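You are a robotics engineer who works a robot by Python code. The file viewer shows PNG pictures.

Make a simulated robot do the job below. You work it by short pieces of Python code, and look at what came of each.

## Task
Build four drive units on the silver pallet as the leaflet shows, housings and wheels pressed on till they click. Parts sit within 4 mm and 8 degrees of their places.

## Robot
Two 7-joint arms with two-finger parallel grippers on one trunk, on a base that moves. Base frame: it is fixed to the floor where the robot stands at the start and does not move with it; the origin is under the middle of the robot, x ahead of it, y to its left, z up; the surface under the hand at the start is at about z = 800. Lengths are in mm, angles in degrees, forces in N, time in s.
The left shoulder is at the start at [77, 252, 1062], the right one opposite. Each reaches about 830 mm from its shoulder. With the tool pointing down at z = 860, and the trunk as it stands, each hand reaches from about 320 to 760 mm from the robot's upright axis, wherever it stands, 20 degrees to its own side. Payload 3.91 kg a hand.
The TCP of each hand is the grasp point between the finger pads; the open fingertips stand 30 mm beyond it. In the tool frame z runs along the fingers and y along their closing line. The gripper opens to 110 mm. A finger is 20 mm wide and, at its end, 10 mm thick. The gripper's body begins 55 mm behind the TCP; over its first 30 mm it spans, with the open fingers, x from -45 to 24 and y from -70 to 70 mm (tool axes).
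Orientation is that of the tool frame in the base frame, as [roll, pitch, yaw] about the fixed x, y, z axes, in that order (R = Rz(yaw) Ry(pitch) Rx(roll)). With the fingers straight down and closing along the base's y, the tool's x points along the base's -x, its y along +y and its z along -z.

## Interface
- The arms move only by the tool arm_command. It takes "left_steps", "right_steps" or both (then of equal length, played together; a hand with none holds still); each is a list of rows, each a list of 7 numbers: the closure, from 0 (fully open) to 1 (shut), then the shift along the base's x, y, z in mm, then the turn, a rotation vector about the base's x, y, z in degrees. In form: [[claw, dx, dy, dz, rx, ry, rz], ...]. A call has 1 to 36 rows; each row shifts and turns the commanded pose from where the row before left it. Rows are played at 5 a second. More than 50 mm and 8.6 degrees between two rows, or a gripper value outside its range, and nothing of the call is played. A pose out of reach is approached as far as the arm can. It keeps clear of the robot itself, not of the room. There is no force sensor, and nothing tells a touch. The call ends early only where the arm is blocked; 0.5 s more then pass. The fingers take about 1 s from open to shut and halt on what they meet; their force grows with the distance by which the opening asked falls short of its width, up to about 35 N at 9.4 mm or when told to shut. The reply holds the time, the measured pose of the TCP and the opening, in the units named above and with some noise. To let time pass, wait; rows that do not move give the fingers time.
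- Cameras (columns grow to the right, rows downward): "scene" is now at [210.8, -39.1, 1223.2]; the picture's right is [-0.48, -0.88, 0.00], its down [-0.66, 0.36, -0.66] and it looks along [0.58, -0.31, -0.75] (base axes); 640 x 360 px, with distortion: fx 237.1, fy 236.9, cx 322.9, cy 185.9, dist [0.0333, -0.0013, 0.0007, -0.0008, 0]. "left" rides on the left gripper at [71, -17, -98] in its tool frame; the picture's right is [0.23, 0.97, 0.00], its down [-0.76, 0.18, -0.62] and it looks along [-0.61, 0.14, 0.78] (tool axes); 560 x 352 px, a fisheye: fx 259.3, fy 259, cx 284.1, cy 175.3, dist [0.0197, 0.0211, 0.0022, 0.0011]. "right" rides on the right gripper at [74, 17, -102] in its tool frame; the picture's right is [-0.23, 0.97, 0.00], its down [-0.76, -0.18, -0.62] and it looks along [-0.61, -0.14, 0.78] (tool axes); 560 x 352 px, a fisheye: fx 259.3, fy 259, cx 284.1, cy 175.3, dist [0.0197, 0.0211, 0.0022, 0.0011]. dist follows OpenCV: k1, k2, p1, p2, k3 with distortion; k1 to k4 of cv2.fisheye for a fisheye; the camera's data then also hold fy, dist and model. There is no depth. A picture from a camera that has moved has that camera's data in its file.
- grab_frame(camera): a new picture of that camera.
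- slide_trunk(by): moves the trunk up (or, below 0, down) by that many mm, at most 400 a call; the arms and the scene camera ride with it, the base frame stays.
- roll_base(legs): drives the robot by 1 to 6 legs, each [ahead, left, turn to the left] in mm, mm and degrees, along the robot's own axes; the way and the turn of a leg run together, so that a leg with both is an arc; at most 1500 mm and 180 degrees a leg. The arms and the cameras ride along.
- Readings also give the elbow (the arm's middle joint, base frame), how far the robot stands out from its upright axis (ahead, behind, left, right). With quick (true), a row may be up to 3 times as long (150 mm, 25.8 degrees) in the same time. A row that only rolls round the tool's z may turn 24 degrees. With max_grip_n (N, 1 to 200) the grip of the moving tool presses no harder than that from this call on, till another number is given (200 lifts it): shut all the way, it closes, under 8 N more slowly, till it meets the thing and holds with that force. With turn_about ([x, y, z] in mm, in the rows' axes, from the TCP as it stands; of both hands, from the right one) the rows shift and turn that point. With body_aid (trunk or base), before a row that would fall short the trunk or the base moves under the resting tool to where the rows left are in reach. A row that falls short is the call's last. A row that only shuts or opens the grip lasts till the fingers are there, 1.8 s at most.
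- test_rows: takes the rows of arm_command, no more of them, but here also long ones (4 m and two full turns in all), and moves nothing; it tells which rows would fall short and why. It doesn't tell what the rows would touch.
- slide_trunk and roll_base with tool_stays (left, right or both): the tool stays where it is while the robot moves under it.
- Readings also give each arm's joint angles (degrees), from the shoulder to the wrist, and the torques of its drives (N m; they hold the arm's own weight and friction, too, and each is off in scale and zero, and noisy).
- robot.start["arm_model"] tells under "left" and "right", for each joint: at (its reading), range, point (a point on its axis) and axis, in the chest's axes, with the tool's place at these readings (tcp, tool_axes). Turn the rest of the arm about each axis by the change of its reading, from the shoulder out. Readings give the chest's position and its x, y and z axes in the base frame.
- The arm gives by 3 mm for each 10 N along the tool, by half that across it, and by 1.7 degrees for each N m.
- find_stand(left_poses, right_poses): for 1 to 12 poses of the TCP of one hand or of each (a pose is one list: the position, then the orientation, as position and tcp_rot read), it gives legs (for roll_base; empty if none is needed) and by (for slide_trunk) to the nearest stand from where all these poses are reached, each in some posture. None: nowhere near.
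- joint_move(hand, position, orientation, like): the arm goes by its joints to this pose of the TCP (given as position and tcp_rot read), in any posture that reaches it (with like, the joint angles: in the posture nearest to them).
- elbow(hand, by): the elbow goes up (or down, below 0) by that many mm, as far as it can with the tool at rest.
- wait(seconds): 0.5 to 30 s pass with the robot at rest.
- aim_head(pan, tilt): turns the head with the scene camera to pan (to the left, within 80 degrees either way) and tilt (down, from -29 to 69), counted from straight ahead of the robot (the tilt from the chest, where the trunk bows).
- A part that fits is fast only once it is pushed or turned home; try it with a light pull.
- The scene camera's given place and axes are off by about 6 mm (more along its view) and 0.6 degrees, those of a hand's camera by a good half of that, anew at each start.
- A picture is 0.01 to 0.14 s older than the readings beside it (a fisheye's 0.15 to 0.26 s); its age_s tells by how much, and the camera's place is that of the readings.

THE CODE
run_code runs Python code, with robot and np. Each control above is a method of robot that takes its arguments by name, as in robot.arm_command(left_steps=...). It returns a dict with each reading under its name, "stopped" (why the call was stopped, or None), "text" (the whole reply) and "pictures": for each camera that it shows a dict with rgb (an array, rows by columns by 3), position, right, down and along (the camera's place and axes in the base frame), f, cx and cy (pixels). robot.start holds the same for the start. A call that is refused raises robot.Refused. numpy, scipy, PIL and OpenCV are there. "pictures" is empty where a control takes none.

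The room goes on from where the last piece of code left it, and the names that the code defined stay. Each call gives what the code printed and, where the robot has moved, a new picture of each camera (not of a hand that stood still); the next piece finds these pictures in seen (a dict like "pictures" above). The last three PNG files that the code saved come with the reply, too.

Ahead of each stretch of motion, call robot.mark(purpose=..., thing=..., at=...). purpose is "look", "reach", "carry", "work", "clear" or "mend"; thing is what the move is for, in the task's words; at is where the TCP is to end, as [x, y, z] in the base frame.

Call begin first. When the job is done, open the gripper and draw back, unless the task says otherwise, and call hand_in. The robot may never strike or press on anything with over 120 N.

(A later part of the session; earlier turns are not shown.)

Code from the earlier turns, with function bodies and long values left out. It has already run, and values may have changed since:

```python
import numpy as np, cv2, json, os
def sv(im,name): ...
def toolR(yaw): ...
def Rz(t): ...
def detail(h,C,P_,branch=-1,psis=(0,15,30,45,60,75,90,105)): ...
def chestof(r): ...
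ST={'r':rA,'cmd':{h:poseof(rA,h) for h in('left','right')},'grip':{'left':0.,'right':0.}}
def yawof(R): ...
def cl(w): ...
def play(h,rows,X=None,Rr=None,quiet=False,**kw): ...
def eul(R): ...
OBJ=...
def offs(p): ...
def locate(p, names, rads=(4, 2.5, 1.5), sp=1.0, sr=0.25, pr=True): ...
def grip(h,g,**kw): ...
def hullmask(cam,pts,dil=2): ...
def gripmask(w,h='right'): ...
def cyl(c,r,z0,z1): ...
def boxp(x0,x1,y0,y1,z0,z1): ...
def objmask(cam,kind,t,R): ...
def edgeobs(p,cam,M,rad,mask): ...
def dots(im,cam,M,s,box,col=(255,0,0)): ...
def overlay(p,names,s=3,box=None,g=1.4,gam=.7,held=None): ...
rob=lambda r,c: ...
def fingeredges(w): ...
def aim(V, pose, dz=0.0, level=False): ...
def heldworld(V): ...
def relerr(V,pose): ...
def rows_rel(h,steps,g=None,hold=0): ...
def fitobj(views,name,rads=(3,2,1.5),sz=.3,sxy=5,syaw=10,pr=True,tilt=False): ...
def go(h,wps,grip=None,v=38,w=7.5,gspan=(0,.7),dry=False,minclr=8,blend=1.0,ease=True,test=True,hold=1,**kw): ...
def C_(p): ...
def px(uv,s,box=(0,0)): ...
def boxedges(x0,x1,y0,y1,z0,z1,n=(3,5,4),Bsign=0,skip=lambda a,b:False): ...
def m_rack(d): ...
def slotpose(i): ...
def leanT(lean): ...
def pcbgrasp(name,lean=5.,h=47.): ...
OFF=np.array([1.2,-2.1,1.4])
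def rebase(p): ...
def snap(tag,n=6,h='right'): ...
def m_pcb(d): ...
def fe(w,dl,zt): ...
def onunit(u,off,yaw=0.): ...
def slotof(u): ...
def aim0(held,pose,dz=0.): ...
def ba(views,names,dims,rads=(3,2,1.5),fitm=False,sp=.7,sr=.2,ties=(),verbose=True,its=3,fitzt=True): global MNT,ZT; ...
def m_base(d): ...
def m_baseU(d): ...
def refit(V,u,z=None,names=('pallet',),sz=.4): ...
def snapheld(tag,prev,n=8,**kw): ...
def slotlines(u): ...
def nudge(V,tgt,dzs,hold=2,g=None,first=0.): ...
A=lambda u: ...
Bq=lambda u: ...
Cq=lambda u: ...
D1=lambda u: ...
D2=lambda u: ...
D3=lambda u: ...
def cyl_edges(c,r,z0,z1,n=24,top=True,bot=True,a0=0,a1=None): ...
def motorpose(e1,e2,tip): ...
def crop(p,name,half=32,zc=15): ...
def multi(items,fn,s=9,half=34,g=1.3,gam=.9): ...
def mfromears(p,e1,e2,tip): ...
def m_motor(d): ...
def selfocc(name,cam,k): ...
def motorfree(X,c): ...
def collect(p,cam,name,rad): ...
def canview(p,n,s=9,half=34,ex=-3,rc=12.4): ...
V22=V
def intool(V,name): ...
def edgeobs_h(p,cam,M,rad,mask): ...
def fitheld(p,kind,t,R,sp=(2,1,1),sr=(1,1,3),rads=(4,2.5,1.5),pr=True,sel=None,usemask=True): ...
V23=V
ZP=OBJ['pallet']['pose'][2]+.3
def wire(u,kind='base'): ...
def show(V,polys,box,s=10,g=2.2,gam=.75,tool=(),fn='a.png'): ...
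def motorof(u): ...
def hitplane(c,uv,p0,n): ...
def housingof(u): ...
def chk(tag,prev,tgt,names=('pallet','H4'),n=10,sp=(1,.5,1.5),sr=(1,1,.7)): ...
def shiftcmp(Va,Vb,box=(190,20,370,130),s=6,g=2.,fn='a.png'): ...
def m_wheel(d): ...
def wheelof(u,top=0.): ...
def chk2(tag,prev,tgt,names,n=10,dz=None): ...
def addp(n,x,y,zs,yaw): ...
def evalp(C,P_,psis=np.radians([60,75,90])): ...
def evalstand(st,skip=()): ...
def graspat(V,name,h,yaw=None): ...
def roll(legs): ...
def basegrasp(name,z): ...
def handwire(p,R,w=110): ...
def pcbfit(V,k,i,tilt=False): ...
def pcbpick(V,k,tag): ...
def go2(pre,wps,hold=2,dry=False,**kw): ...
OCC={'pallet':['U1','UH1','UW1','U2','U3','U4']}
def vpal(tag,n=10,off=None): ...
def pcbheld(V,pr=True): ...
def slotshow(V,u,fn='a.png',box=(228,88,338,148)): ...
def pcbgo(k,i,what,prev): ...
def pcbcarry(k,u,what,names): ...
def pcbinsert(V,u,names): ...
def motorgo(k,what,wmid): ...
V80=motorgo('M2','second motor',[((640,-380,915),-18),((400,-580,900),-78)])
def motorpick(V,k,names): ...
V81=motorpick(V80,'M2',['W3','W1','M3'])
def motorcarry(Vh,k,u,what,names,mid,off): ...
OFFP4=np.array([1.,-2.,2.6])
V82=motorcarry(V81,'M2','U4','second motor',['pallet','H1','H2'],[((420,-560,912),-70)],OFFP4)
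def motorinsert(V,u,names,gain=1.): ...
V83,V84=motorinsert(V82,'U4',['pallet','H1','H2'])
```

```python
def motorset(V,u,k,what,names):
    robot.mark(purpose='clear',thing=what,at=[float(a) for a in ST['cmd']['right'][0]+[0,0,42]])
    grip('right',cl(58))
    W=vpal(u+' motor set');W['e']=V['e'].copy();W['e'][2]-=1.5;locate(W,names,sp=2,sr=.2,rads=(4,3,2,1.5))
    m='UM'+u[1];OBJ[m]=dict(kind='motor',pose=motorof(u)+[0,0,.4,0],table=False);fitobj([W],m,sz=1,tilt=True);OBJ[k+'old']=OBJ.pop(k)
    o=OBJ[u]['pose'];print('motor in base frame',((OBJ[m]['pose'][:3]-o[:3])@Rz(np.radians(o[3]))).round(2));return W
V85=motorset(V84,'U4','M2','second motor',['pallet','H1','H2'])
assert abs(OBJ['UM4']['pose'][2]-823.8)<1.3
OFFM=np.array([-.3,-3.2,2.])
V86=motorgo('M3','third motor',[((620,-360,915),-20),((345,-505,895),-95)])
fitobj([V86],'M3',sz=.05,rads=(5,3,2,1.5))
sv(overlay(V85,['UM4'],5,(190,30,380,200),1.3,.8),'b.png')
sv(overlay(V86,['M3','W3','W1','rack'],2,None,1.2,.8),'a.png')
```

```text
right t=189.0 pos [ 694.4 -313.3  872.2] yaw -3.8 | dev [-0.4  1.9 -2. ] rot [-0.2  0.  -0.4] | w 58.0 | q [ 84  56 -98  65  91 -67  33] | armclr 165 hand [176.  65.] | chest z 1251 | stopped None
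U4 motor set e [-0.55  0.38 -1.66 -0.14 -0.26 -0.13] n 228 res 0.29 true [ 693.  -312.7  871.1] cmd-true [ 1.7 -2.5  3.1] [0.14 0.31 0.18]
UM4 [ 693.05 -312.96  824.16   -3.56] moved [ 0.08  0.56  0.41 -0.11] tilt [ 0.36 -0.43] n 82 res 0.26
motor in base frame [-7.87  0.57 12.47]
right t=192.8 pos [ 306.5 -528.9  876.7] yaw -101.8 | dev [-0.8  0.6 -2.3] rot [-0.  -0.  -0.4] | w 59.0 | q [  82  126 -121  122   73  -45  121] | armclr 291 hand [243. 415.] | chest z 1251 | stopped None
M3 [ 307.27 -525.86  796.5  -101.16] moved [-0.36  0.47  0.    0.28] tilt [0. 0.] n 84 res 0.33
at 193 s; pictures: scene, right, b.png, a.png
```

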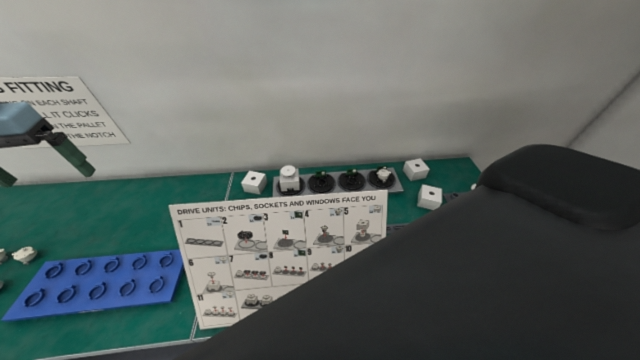

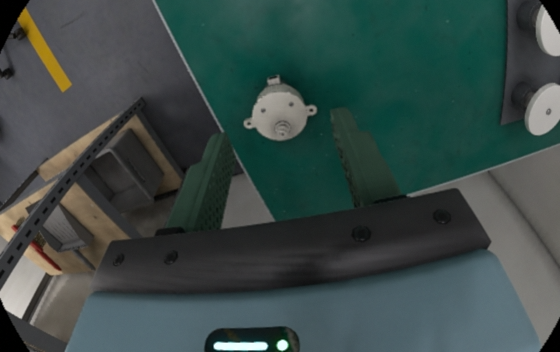

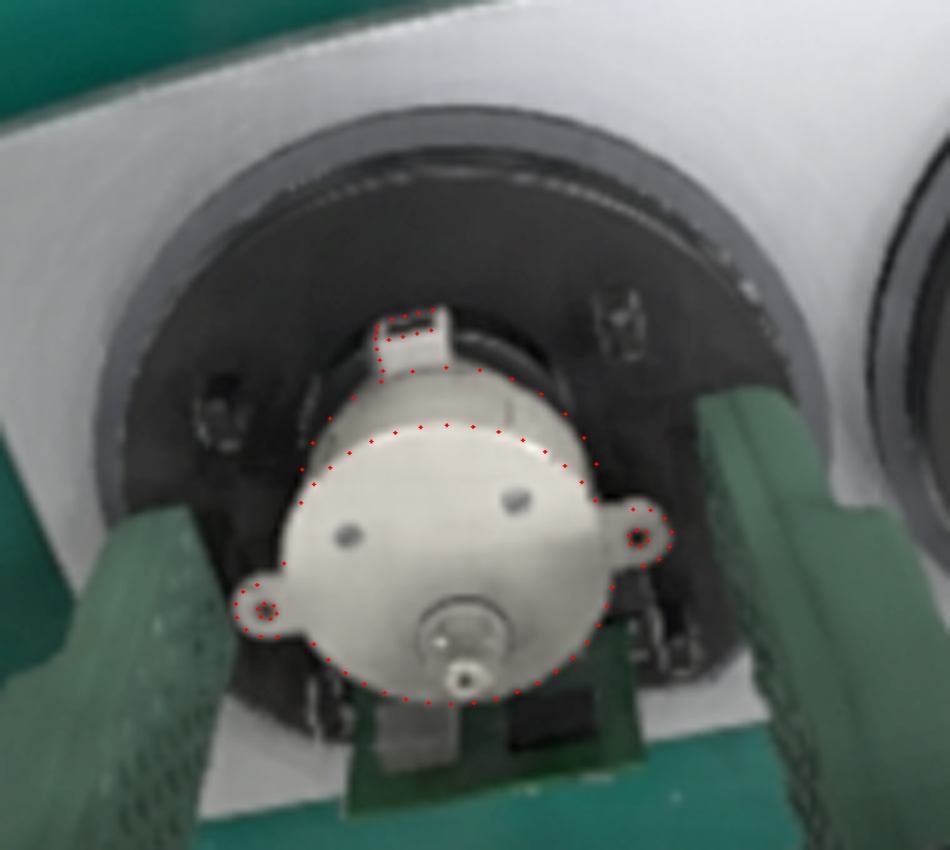

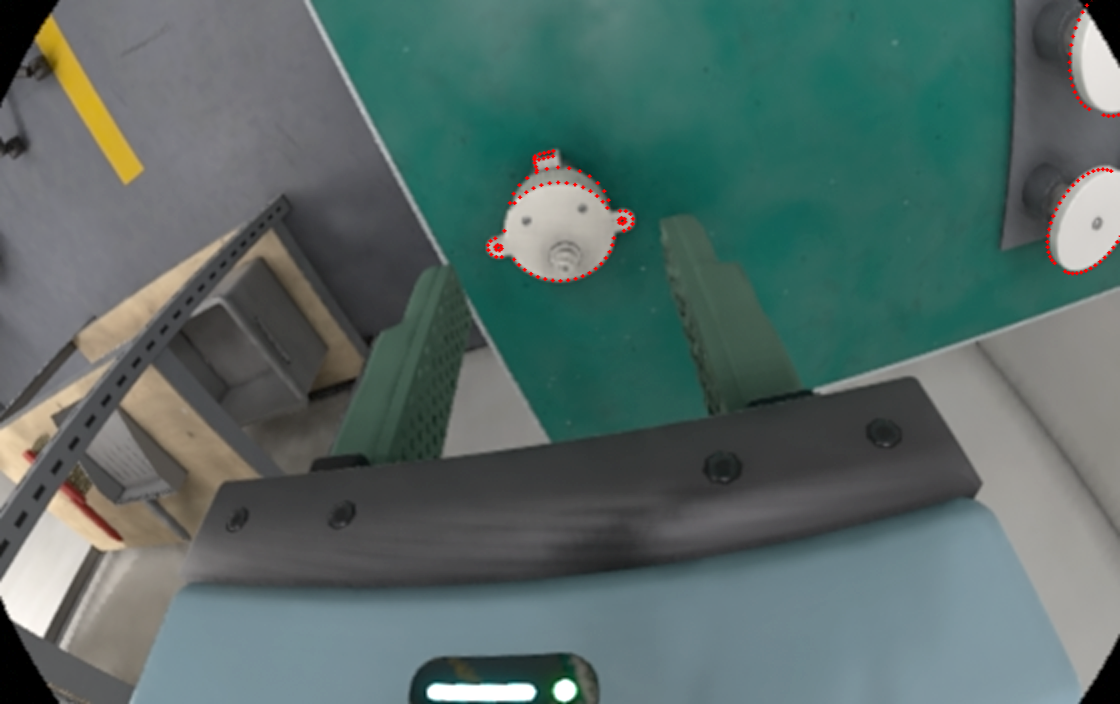

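```python
V87=motorpick(V86,'M3',['W3','W1'])
assert 45<ST['r']['right_grip_width']<48.5
OCC['pallet']+=['UM4']
OFFP3=np.array([1.5,-2.4,2.6])
V88=motorcarry(V87,'M3','U3','third motor',['pallet','H2','UM4'],[((360,-490,908),-88)],OFFP3)
sv(np.hstack([overlay(V,[],6,(225,70,340,170),1.3,.9,held=V['held']) for V in (V87,V88)]),'b.png')
show(V88,wire('U3'),(190,10,370,170),s=6,g=2.)
```

```text
M3 hover e [ 1.13  0.72 -1.33 -0.01 -0.15 -0.44] n 116 res 0.17 true [ 307.3 -526.7  876.3] cmd-true [ 0.1 -2.8  2.7] [0.01 0.2  0.49]
M3 [ 307.2  -525.92  796.5  -101.51] moved [-0.02 -0.04 -0.    0.  ] tilt [0. 0.] n 84 res 0.20
[ -0.05818296   0.78802092 -29.26844791] -101.01583989618429
right t=194.0 pos [ 306.7 -527.9  849.3] yaw -101.1 | dev [-0.6  0.8 -0.4] rot [-0.  -0.1 -0.1] | w 59.0 | q [  84  122 -126  118   70  -41  124] | armclr 292 hand [240. 415.] | chest z 1251 | stopped None
right t=195.1 pos [ 306.8 -528.   849.2] yaw -101.1 | dev [-0.5  0.7 -0.5] rot [-0.  -0.2 -0.1] | w 46.6 | q [  84  122 -126  118   70  -41  124] | armclr 292 hand [240. 415.] | chest z 1251 | stopped None
M3 held e [ 1.04  1.3  -0.29  0.01  0.01  0.06] n 14 res 0.04 true [ 307.1 -525.3  848. ] cmd-true [ 0.2 -3.4  1.7] [-0.01  0.04 -0.01]
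expected [-0.57  0.17 51.54]
held motor [-1.46 -0.36 51.21] rot [-0.05  0.03  0.31] d [-0.89 -0.52 -0.34  0.01  0.05 -0.81] sd [0.3  0.29 0.33 0.62 0.46 0.7 ] n 69 res 0.36
right t=199.0 pos [ 698.6 -208.5  889.7] yaw -4.2 | dev [-0.9  0.8 -2. ] rot [-0.2 -0.3 -0.5] | w 46.6 | q [ 87  47 -97  67  88 -70  45] | armclr 121 hand [148.  71.] | chest z 1251 | stopped None
held motor [-1.28 -0.3  50.91] rot [-0.23 -0.04 -0.12] d [ 0.18  0.05 -0.3   0.19 -0.08  0.43] sd [0.27 0.29 0.25 0.64 0.48 0.8 ] n 63 res 0.51
M3 over U3 e [-1.3   1.2  -1.61 -0.29 -0.36 -0.32] n 315 res 0.34 true [ 697.  -206.   888.7] cmd-true [ 2.5 -3.3  3. ] [0.29 0.41 0.37]
part - place: d [-0.86  0.65 14.4 ] rot [-0.5  -0.47 -0.5 ]
at 199 s; pictures: scene, right, b.png, a.png
```

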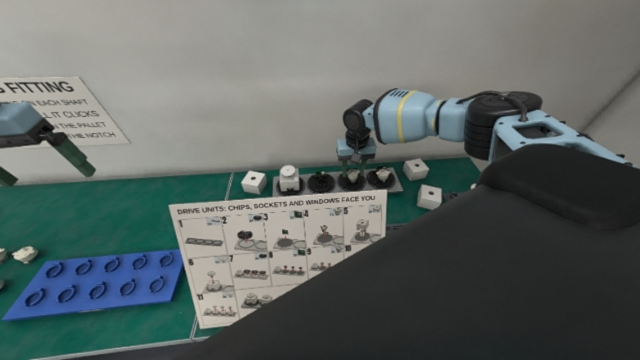

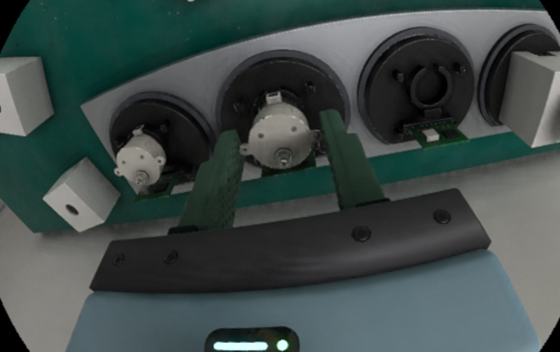

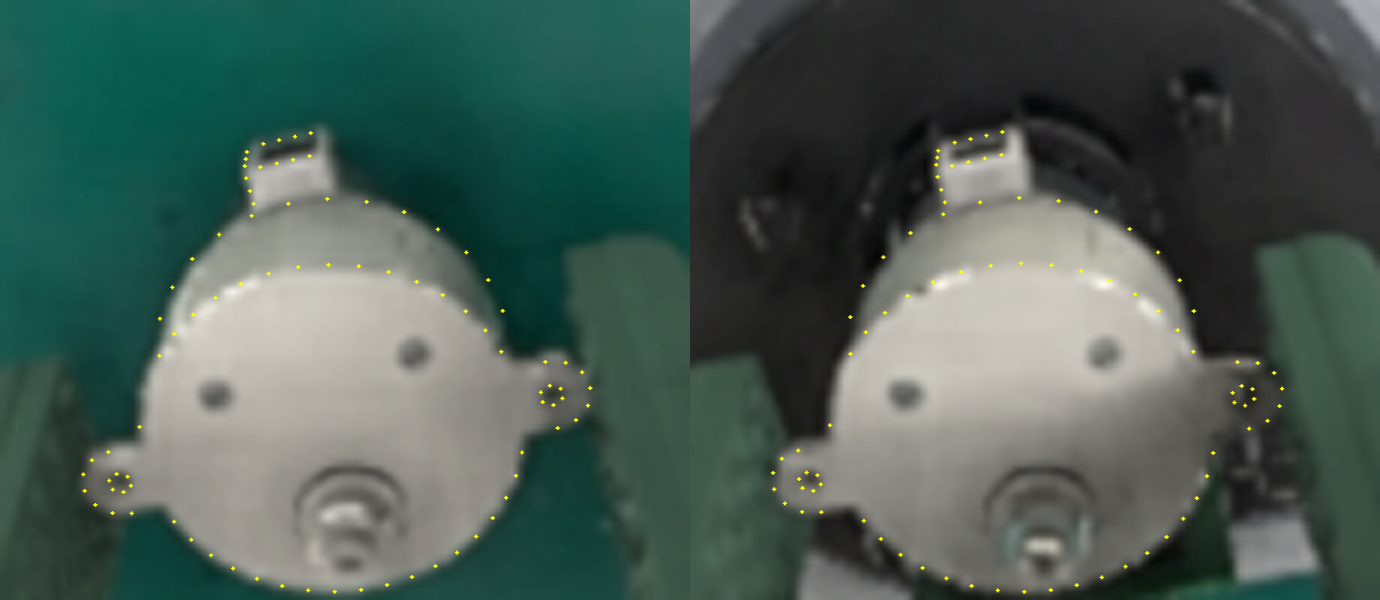

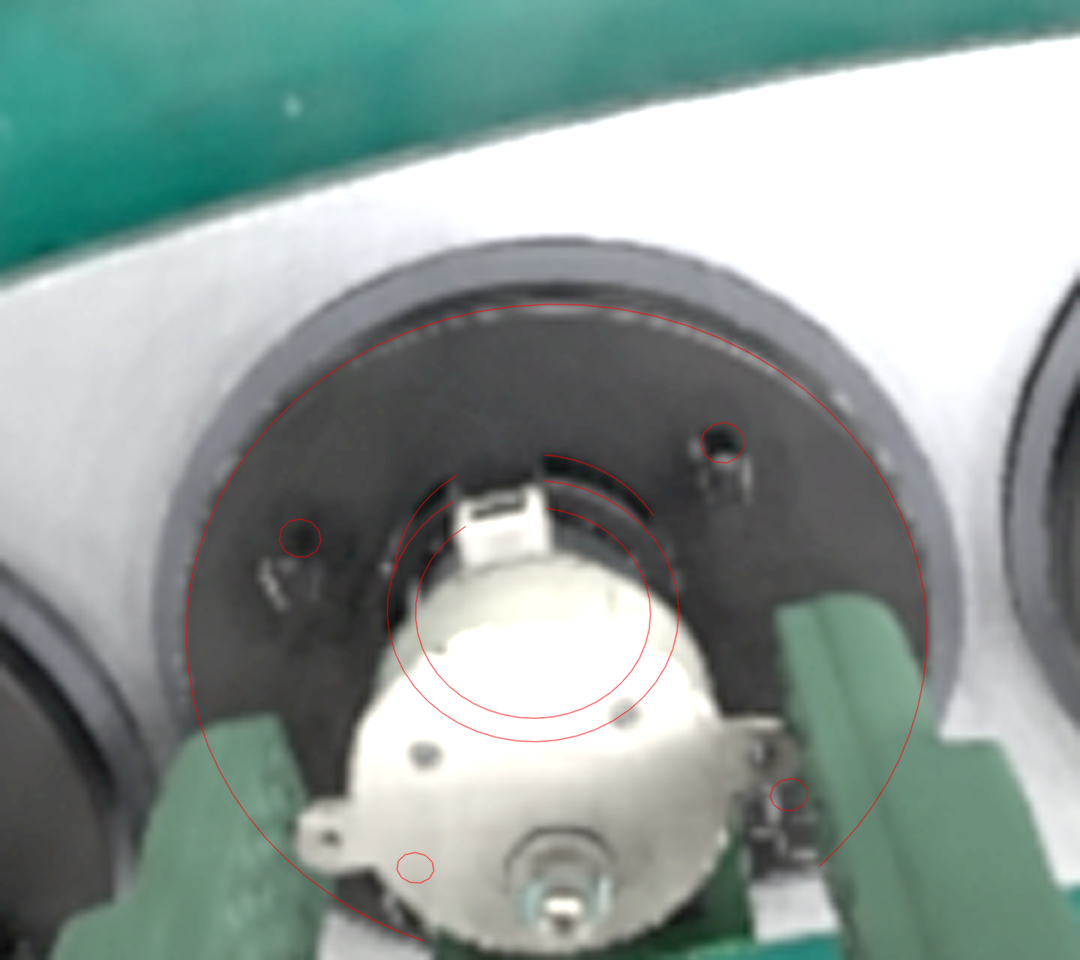

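```python
NM=['pallet','H2','UM4']
V89,V90=motorinsert(V88,'U3',NM)
show(V90 if V90 is not None else V89,wire('U3'),(190,10,370,170),s=6,g=2.)
```

```text
part - place: d [-0.86  0.65 14.4 ] rot [-0.5  -0.47 -0.5 ]
right t=200.1 pos [ 700.2 -208.1  882.8] yaw -4.2 | dev [-0.1  1.9  0. ] rot [-0.2 -0.2 -0.5] | w 46.6 | q [ 86  46 -97  66  88 -70  45] | armclr 118 hand [152.  69.] | chest z 1251 | stopped None
U3 motor in e [-1.17  1.25 -1.5  -0.27 -0.43 -0.35] n 311 res 0.32 true [ 698.  -206.6  879.9] cmd-true [ 2.4 -3.4  2.9] [0.27 0.48 0.4 ]
part - place: d [0.19 0.08 5.61] rot [-0.48 -0.54 -0.53]
right t=201.2 pos [ 700.4 -210.7  877.1] yaw -4.2 | dev [ 0.2 -0.7  0.9] rot [-0.2 -0.2 -0.5] | w 46.6 | q [ 85  46 -97  65  88 -69  44] | armclr 115 hand [155.  68.] | chest z 1251 | stopped None
U3 motor down e [-0.75  1.27 -0.08 -0.25 -0.42 -0.35] n 308 res 0.34 true [ 698.3 -206.6  874.8] cmd-true [ 2.  -3.4  1.5] [0.25 0.47 0.4 ]
part - place: d [0.5  0.11 0.52] rot [-0.45 -0.53 -0.54]
at 201 s; pictures: scene, right, a.png
```

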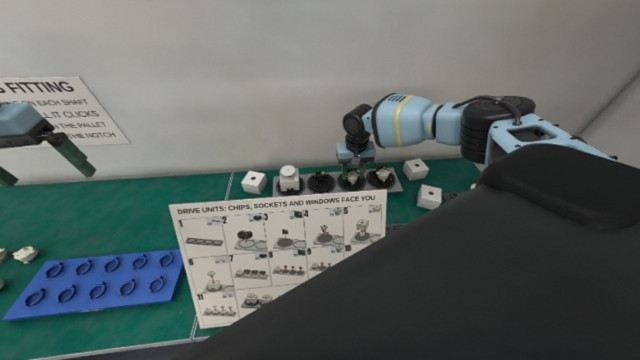

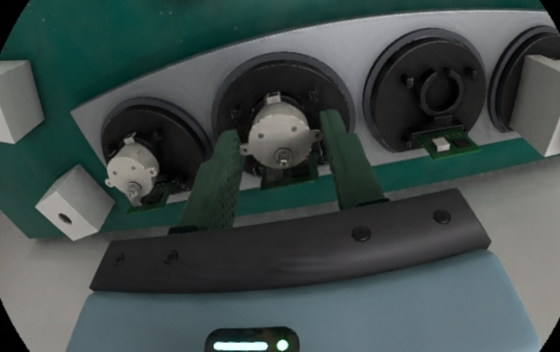

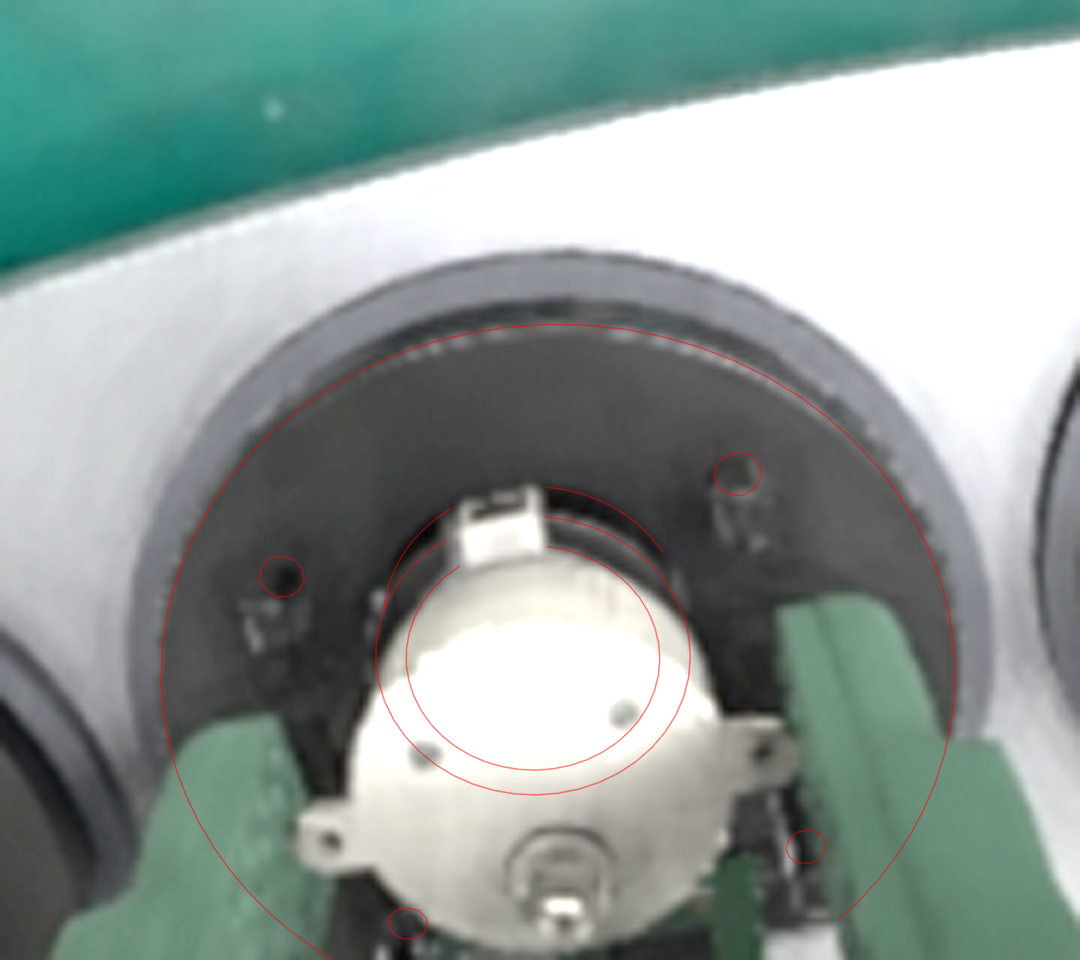

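```python
V91=motorset(V90,'U3','M3','third motor',NM);OCC['pallet']+=['UM3']
sv(overlay(V91,['UM3'],5,(190,30,380,200),1.3,.8),'b.png')
OFFM=np.array([1.,-2.2,2.6]);o=OBJ['M4']['pose'];pt=np.array([o[0],o[1],847.])+OFFM;p0=ST['cmd']['right'][0]
wps=[(p0+[0,0,36],None),(p0+[-35,-5,36],-28),(pt+[8,1,42],-100),(pt+[0,0,30],o[3])]
rows=go('right',wps,grip=cl(60),v=36,w=8.2,dry=True);print((p0+np.cumsum(np.array(rows)[:,1:4],0)).round()[:5],np.cumsum(np.array(rows)[:,6]).round()[:5])
print(robot.test_rows(right_steps=rows+[[rows[-1][0],0,0,-15,0,0,-1]]*2)['text'])
print(detail('right',chestof(ST['r']),(pt[0],pt[1],877,o[3]),psis=(60,75,90,105,120)),ST['r']["right joints allow a turn about the tool's z of"])
```

```text
right t=201.9 pos [ 700.4 -208.7  874.6] yaw -3.9 | dev [ 0.2  1.3 -1.6] rot [ 0.   0.2 -0.2] | w 57.9 | q [ 85  46 -97  64  88 -69  44] | armclr 115 hand [156.  67.] | chest z 1251 | stopped None
U3 motor set e [-0.69  1.04 -2.4  -0.17 -0.14  0.03] n 299 res 0.32 true [ 698.3 -206.9  872.5] cmd-true [ 1.9 -3.1  3.8] [0.17 0.19 0.02]
UM3 [ 699.58 -207.07  824.17   -4.3 ] moved [ 0.13  0.27  0.42 -0.6 ] tilt [ 0.09 -0.12] n 80 res 0.39
motor in base frame [-7.8   0.28 12.48]
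rows 16 clear leaflet/wall [90. 68.] every row is in reach
[[ 700. -210.  884.]
 [ 697. -210.  904.]
 [ 688. -212.  912.]
 [ 677. -213.  912.]
 [ 666. -215.  912.]] [ -0.  -2.  -8. -16. -24.]
every row is in reach
60:c83,m2(j7)q7=169 75:c81,m4(j7)q7=167 90:c77,m6(j7)q7=165 105:c72,m11(j7)q7=160 120:c63,m17(j7)q7=154 [130.0, -210.0]
at 202 s; pictures: scene, right, b.png
```

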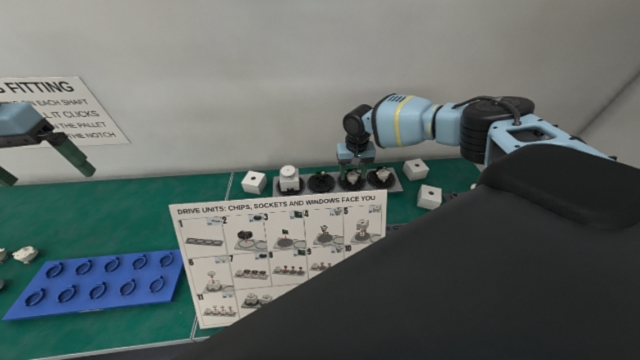

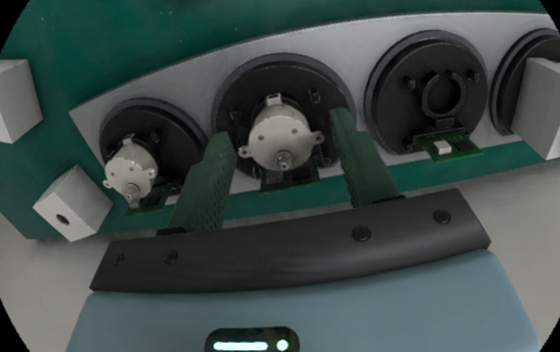

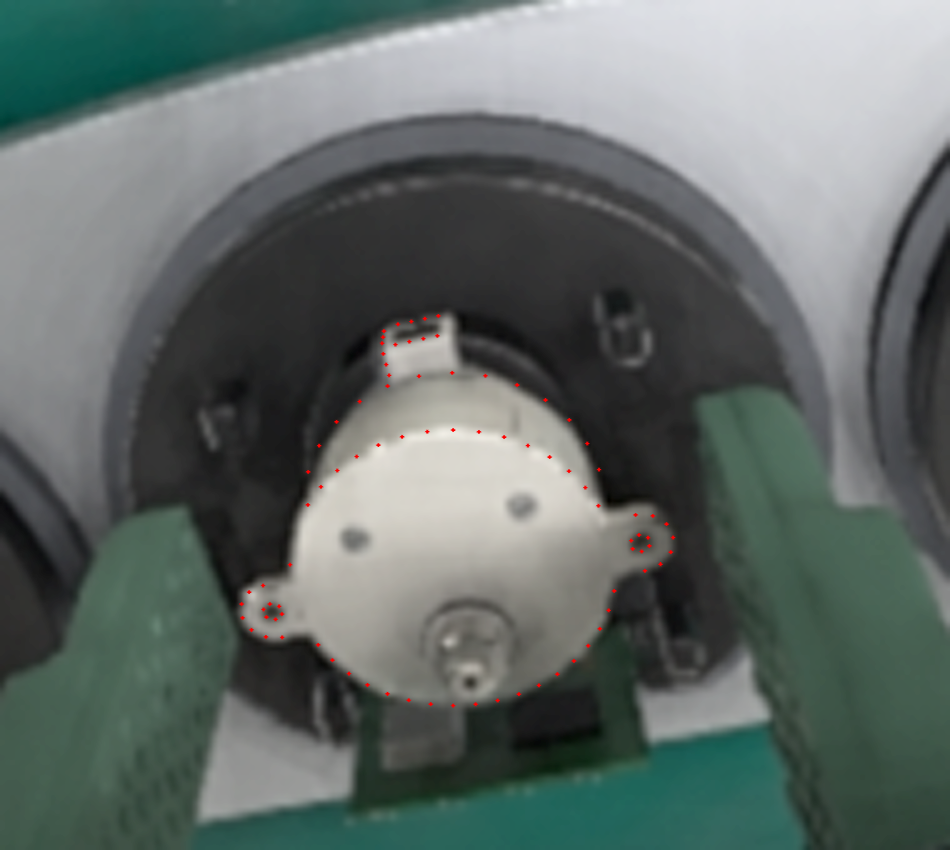

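```python
robot.mark(purpose='reach',thing='fourth motor',at=[float(a) for a in pt])
r=go('right',wps,grip=cl(60),v=36,w=8.2,hold=2)
V92=vpal('M4 hover',off=OFFM)
locate(V92,['pallet','rack','H1','M4'],sp=2,sr=.2,rads=(5,3,2,1.5))
sv(overlay(V92,['M4','rack','H1','pallet'],2,None,1.2,.8),'a.png')
```

```text
right t=205.6 pos [ 588.2 -228.7  879. ] yaw -109.5 | dev [-0.7  0.2 -0.6] rot [ 0.1 -0.1 -0.1] | w 58.9 | q [ 83  62 -98  98  78 -68 168] | armclr 79 hand [ 89. 158.] | chest z 1250 | stopped None
M4 hover e [ 1.67  1.21 -1.86  0.09 -0.05  0.01] n 160 res 0.24 true [ 589.3 -225.5  876.3] cmd-true [-0.5 -3.3  3.3] [-0.09  0.1   0.04]
at 206 s; pictures: scene, right, a.png
```

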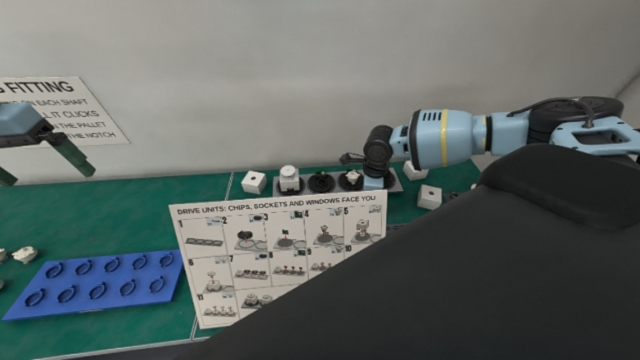

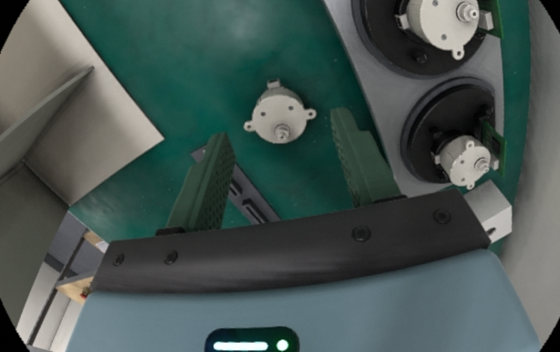

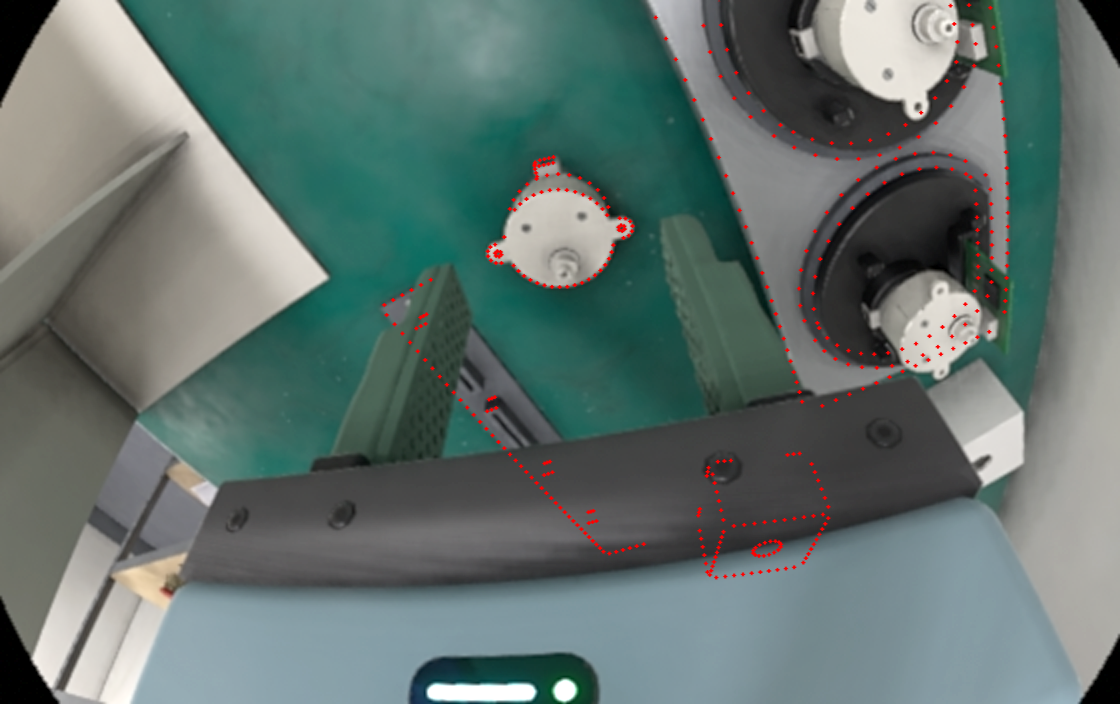

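```python
V92['occ']['pallet']+=['UP3','UP4']
def motorpick(V,k,names):
    for it in range(2): locate(V,names+[k],sp=1.5,sr=.15,rads=(4,2.5,1.5),pr=it==1);fitobj([V],k,sz=.05,rads=(2,1.5),pr=it==1)
    o=OBJ[k]['pose'];op,oR=offs(V);tg=np.array([o[0],o[1],846.5])+op;Rg=toolR(yawof(oR@toolR(o[3])));print(tg-ST['cmd']['right'][0],yawof(Rg))
    go('right',[(tg,Rg)],v=16,hold=0);grip('right',1.0,max_grip_n=20)
    W=snap(k+' held',10);W['e']=V['e'].copy();W['occ']=V.get('occ',{});W['full']=V.get('full');locate(W,names,sp=1.5,sr=.15)
    t,R=intool(W,k);print('expected',t.round(2));fitheld(W,'motor',t,R,sp=(1.5,1.5,.5),sr=(1,1,3));return W
V93=motorpick(V92,'M4',['pallet','rack'])
assert 45<ST['r']['right_grip_width']<48.5
OFFP2=np.array([2.6,-3.,2.8]);NM=['pallet','UH1','UM3']
V94=motorcarry(V93,'M4','U2','fourth motor',NM,[((625,-180,905),-72)],OFFP2)
sv(np.hstack([overlay(V,[],6,(225,70,340,170),1.3,.9,held=V['held']) for V in (V93,V94)]),'b.png')
show(V94,wire('U2'),(190,10,370,170),s=6,g=2.)
```

```text
M4 hover e [ 1.62  1.28 -1.79  0.09 -0.06 -0.  ] n 159 res 0.24 true [ 589.3 -225.5  876.4] cmd-true [-0.4 -3.4  3.2] [-0.09  0.11  0.05]
M4 [ 587.72 -226.57  796.48 -109.45] moved [-0.06  0.04 -0.01 -0.01] tilt [0. 0.] n 85 res 0.23
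[ -1.5622778   -1.09458524 -29.91216204] -109.40066505148012
right t=206.9 pos [ 587.4 -229.1  849.4] yaw -109.4 | dev [ 0.1  0.9 -0.3] rot [ 0.1 -0.1  0. ] | w 58.9 | q [ 80  61 -99  95  77 -64 167] | armclr 76 hand [ 90. 159.] | chest z 1250 | stopped None
right t=208.0 pos [ 587.4 -229.1  849.3] yaw -109.8 | dev [ 0.1  0.9 -0.4] rot [-0.  -0.1 -0.4] | w 47.1 | q [ 80  61 -98  95  76 -64 168] | armclr 76 hand [ 90. 159.] | chest z 1250 | stopped None
M4 held e [ 1.77  1.58 -1.41  0.03 -0.08 -0.14] n 65 res 0.13 true [ 587.9 -226.3  846.9] cmd-true [-0.6 -3.7  2.8] [-0.03  0.13  0.19]
expected [-0.4  -0.13 50.4 ]
held motor [-0.37 -0.15 50.77] rot [ 0.24 -0.04  0.52] d [ 0.03 -0.01  0.37 -0.35  0.03 -0.39] sd [0.26 0.28 0.32 0.61 0.4  0.66] n 70 res 0.29
right t=211.9 pos [ 708.1 -103.4  890.2] yaw -4.0 | dev [-1.6  0.8 -1.2] rot [ 0.1 -0.  -0.2] | w 46.8 | q [ 87  32 -96  55  88 -72  49] | armclr 80 hand [149.  69.] | chest z 1251 | stopped None
held motor [-0.21 -0.12 50.66] rot [-0.03  0.18  0.3 ] d [ 0.15  0.02 -0.11  0.27  0.22  0.22] sd [0.22 0.28 0.24 0.59 0.41 0.69] n 66 res 0.33
M4 over U2 e [-0.47  0.57 -1.65  0.13  0.05  0.02] n 320 res 0.29 true [ 708.1 -101.6  888.4] cmd-true [ 1.7 -2.7  3.1] [-0.13  0.    0.03]
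part - place: d [ 0.79 -0.13 14.36] rot [0.1  0.19 0.05]
at 212 s; pictures: scene, right, b.png, a.png
```

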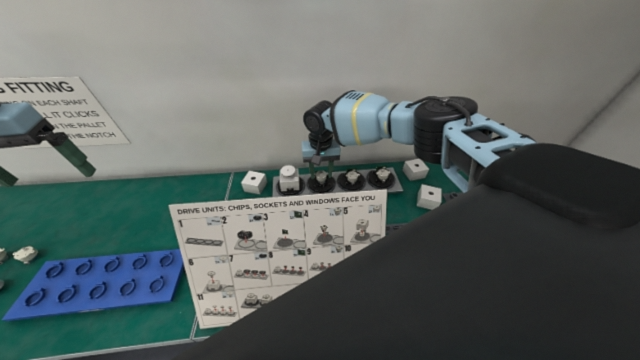

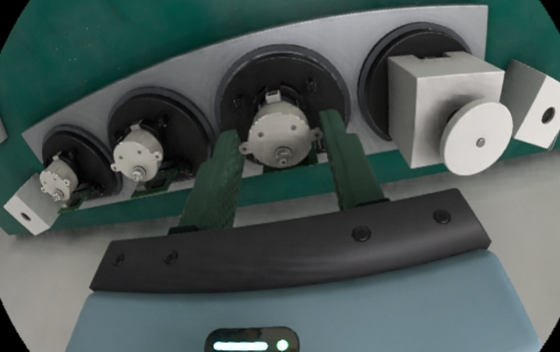

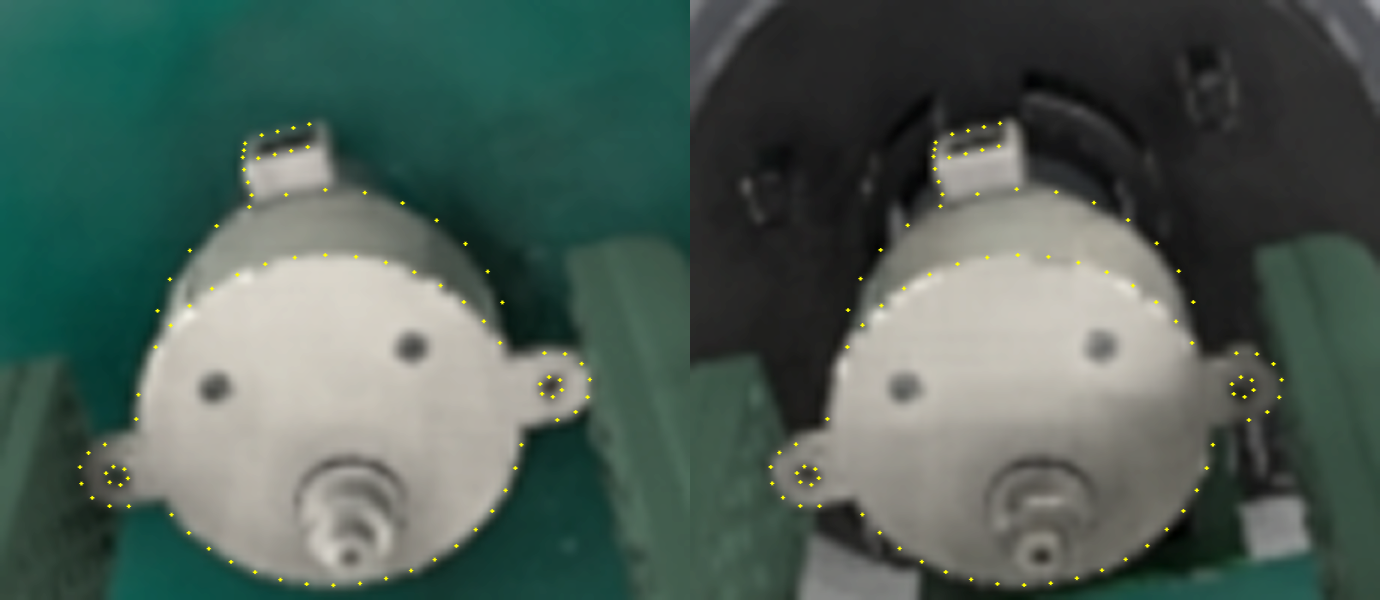

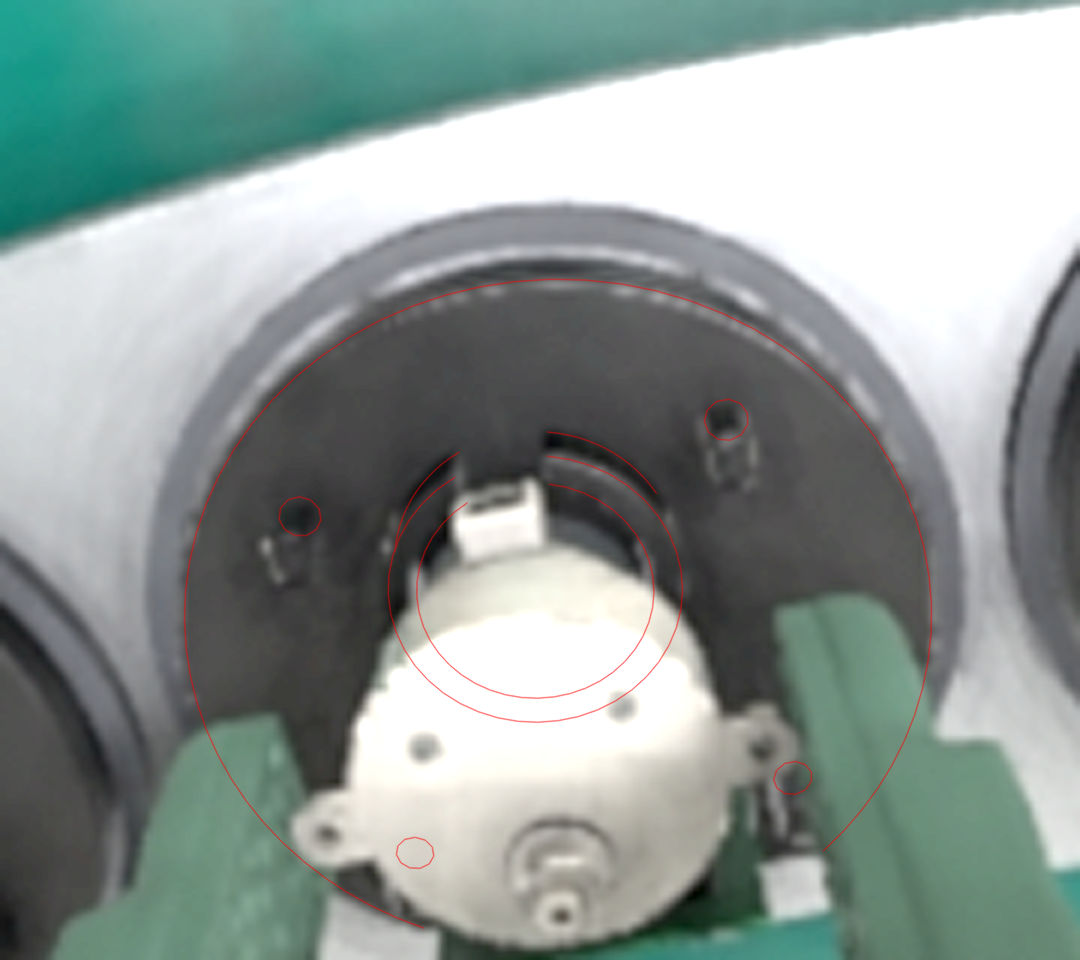

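```python
V95,V96=motorinsert(V94,'U2',NM)
show(V96 if V96 is not None else V95,wire('U2'),(190,10,370,170),s=6,g=2.)
```

```text
part - place: d [ 0.79 -0.13 14.36] rot [0.1  0.19 0.05]
right t=213.1 pos [ 708.9 -102.4  881.8] yaw -4.1 | dev [-0.1  1.7 -0.8] rot [ 0.1  0.1 -0.3] | w 46.8 | q [ 86  31 -96  54  88 -72  48] | armclr 74 hand [152.  68.] | chest z 1251 | stopped None
U2 motor in e [-0.21  0.32 -1.69  0.1  -0.04 -0.12] n 311 res 0.30 true [ 707.6 -101.6  879.5] cmd-true [ 1.4 -2.4  3.1] [-0.1   0.09  0.17]
part - place: d [ 0.36 -0.26  5.46] rot [ 0.07  0.1  -0.09]
right t=214.2 pos [ 708.6 -102.9  876.7] yaw -4.1 | dev [-0.2  1.   0.5] rot [ 0.1 -0.  -0.3] | w 46.8 | q [ 85  31 -96  53  88 -71  48] | armclr 72 hand [154.  69.] | chest z 1252 | stopped None
U2 motor down e [ 0.03  0.23  0.11  0.11 -0.07 -0.13] n 317 res 0.30 true [ 707.6 -101.6  874.9] cmd-true [ 1.2 -2.3  1.3] [-0.11  0.12  0.18]
part - place: d [ 0.45 -0.2   0.9 ] rot [ 0.09  0.07 -0.1 ]
at 214 s; pictures: scene, right, a.png
```

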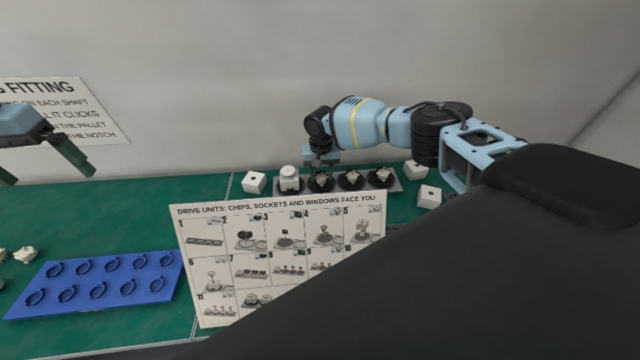

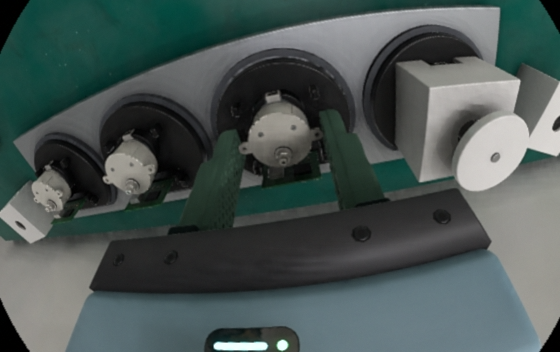

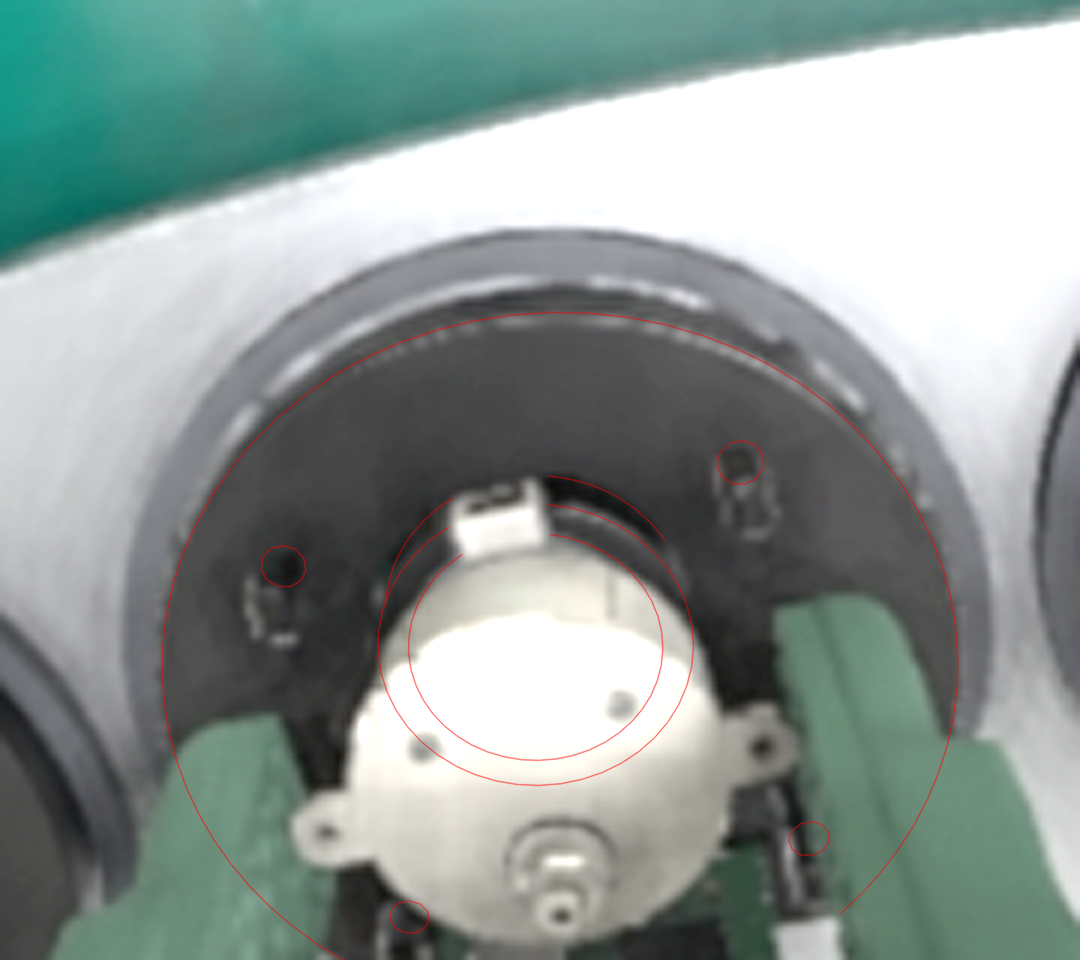

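```python
V97=motorset(V96,'U2','M4','fourth motor',NM);OCC['pallet']+=['UM2','UP2','UP3','UP4']
sv(overlay(V97,['UM2'],5,(190,30,380,200),1.3,.8),'b.png')
print(robot.start['stands out'],ST['r']['stands out'])
b=np.array(ST['r']['robot x, y, heading'])
for P_ in ([(756,125,842,-24)],[(756,125,842,-24),(584,-600,860,-4),(520,-524,930,-4)],[(775,160,842,-24)],[(790,220,842,-24)],[(790,300,842,-24)]):
    f=robot.find_stand(right_poses=[[*map(float,q[:3]),*map(float,eul(toolR(q[3])))] for q in P_]);print(f['text'] if isinstance(f,dict) else f)
```

```text
right t=214.9 pos [ 708.7 -103.8  875. ] yaw -4.1 | dev [-0.1  0.1 -1.2] rot [ 0.1 -0.  -0.3] | w 58.0 | q [ 85  31 -96  53  87 -71  48] | armclr 71 hand [155.  68.] | chest z 1252 | stopped None
U2 motor set e [ 0.13  0.37 -2.41  0.06 -0.01 -0.12] n 313 res 0.30 true [ 707.7 -101.4  872.4] cmd-true [ 1.1 -2.5  3.8] [-0.06  0.06  0.17]
UM2 [ 708.1  -101.74  824.06   -3.89] moved [ 0.6  -0.34  0.31 -0.29] tilt [-0.14  0.07] n 83 res 0.23
motor in base frame [-7.3  -0.3  12.37]
[485.0, 311.0, 316.0, 637.0] [669.0, 280.0, 412.0, 463.0]
legs: [[75.0, 0.0, 0.0], [0.0, 0.0, 15.0]]
by: -200.0
legs: [[75.0, 0.0, 0.0], [0.0, 0.0, 15.0]]
by: -200.0
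legs: [[75.0, 0.0, 0.0], [0.0, 0.0, 30.0]]
by: -100.0
legs: [[75.0, 150.0, 0.0], [0.0, 0.0, 30.0]]
by: -200.0
legs: [[75.0, 150.0, 0.0], [0.0, 0.0, 30.0]]
by: -300.0
at 215 s; pictures: scene, right, b.png
```

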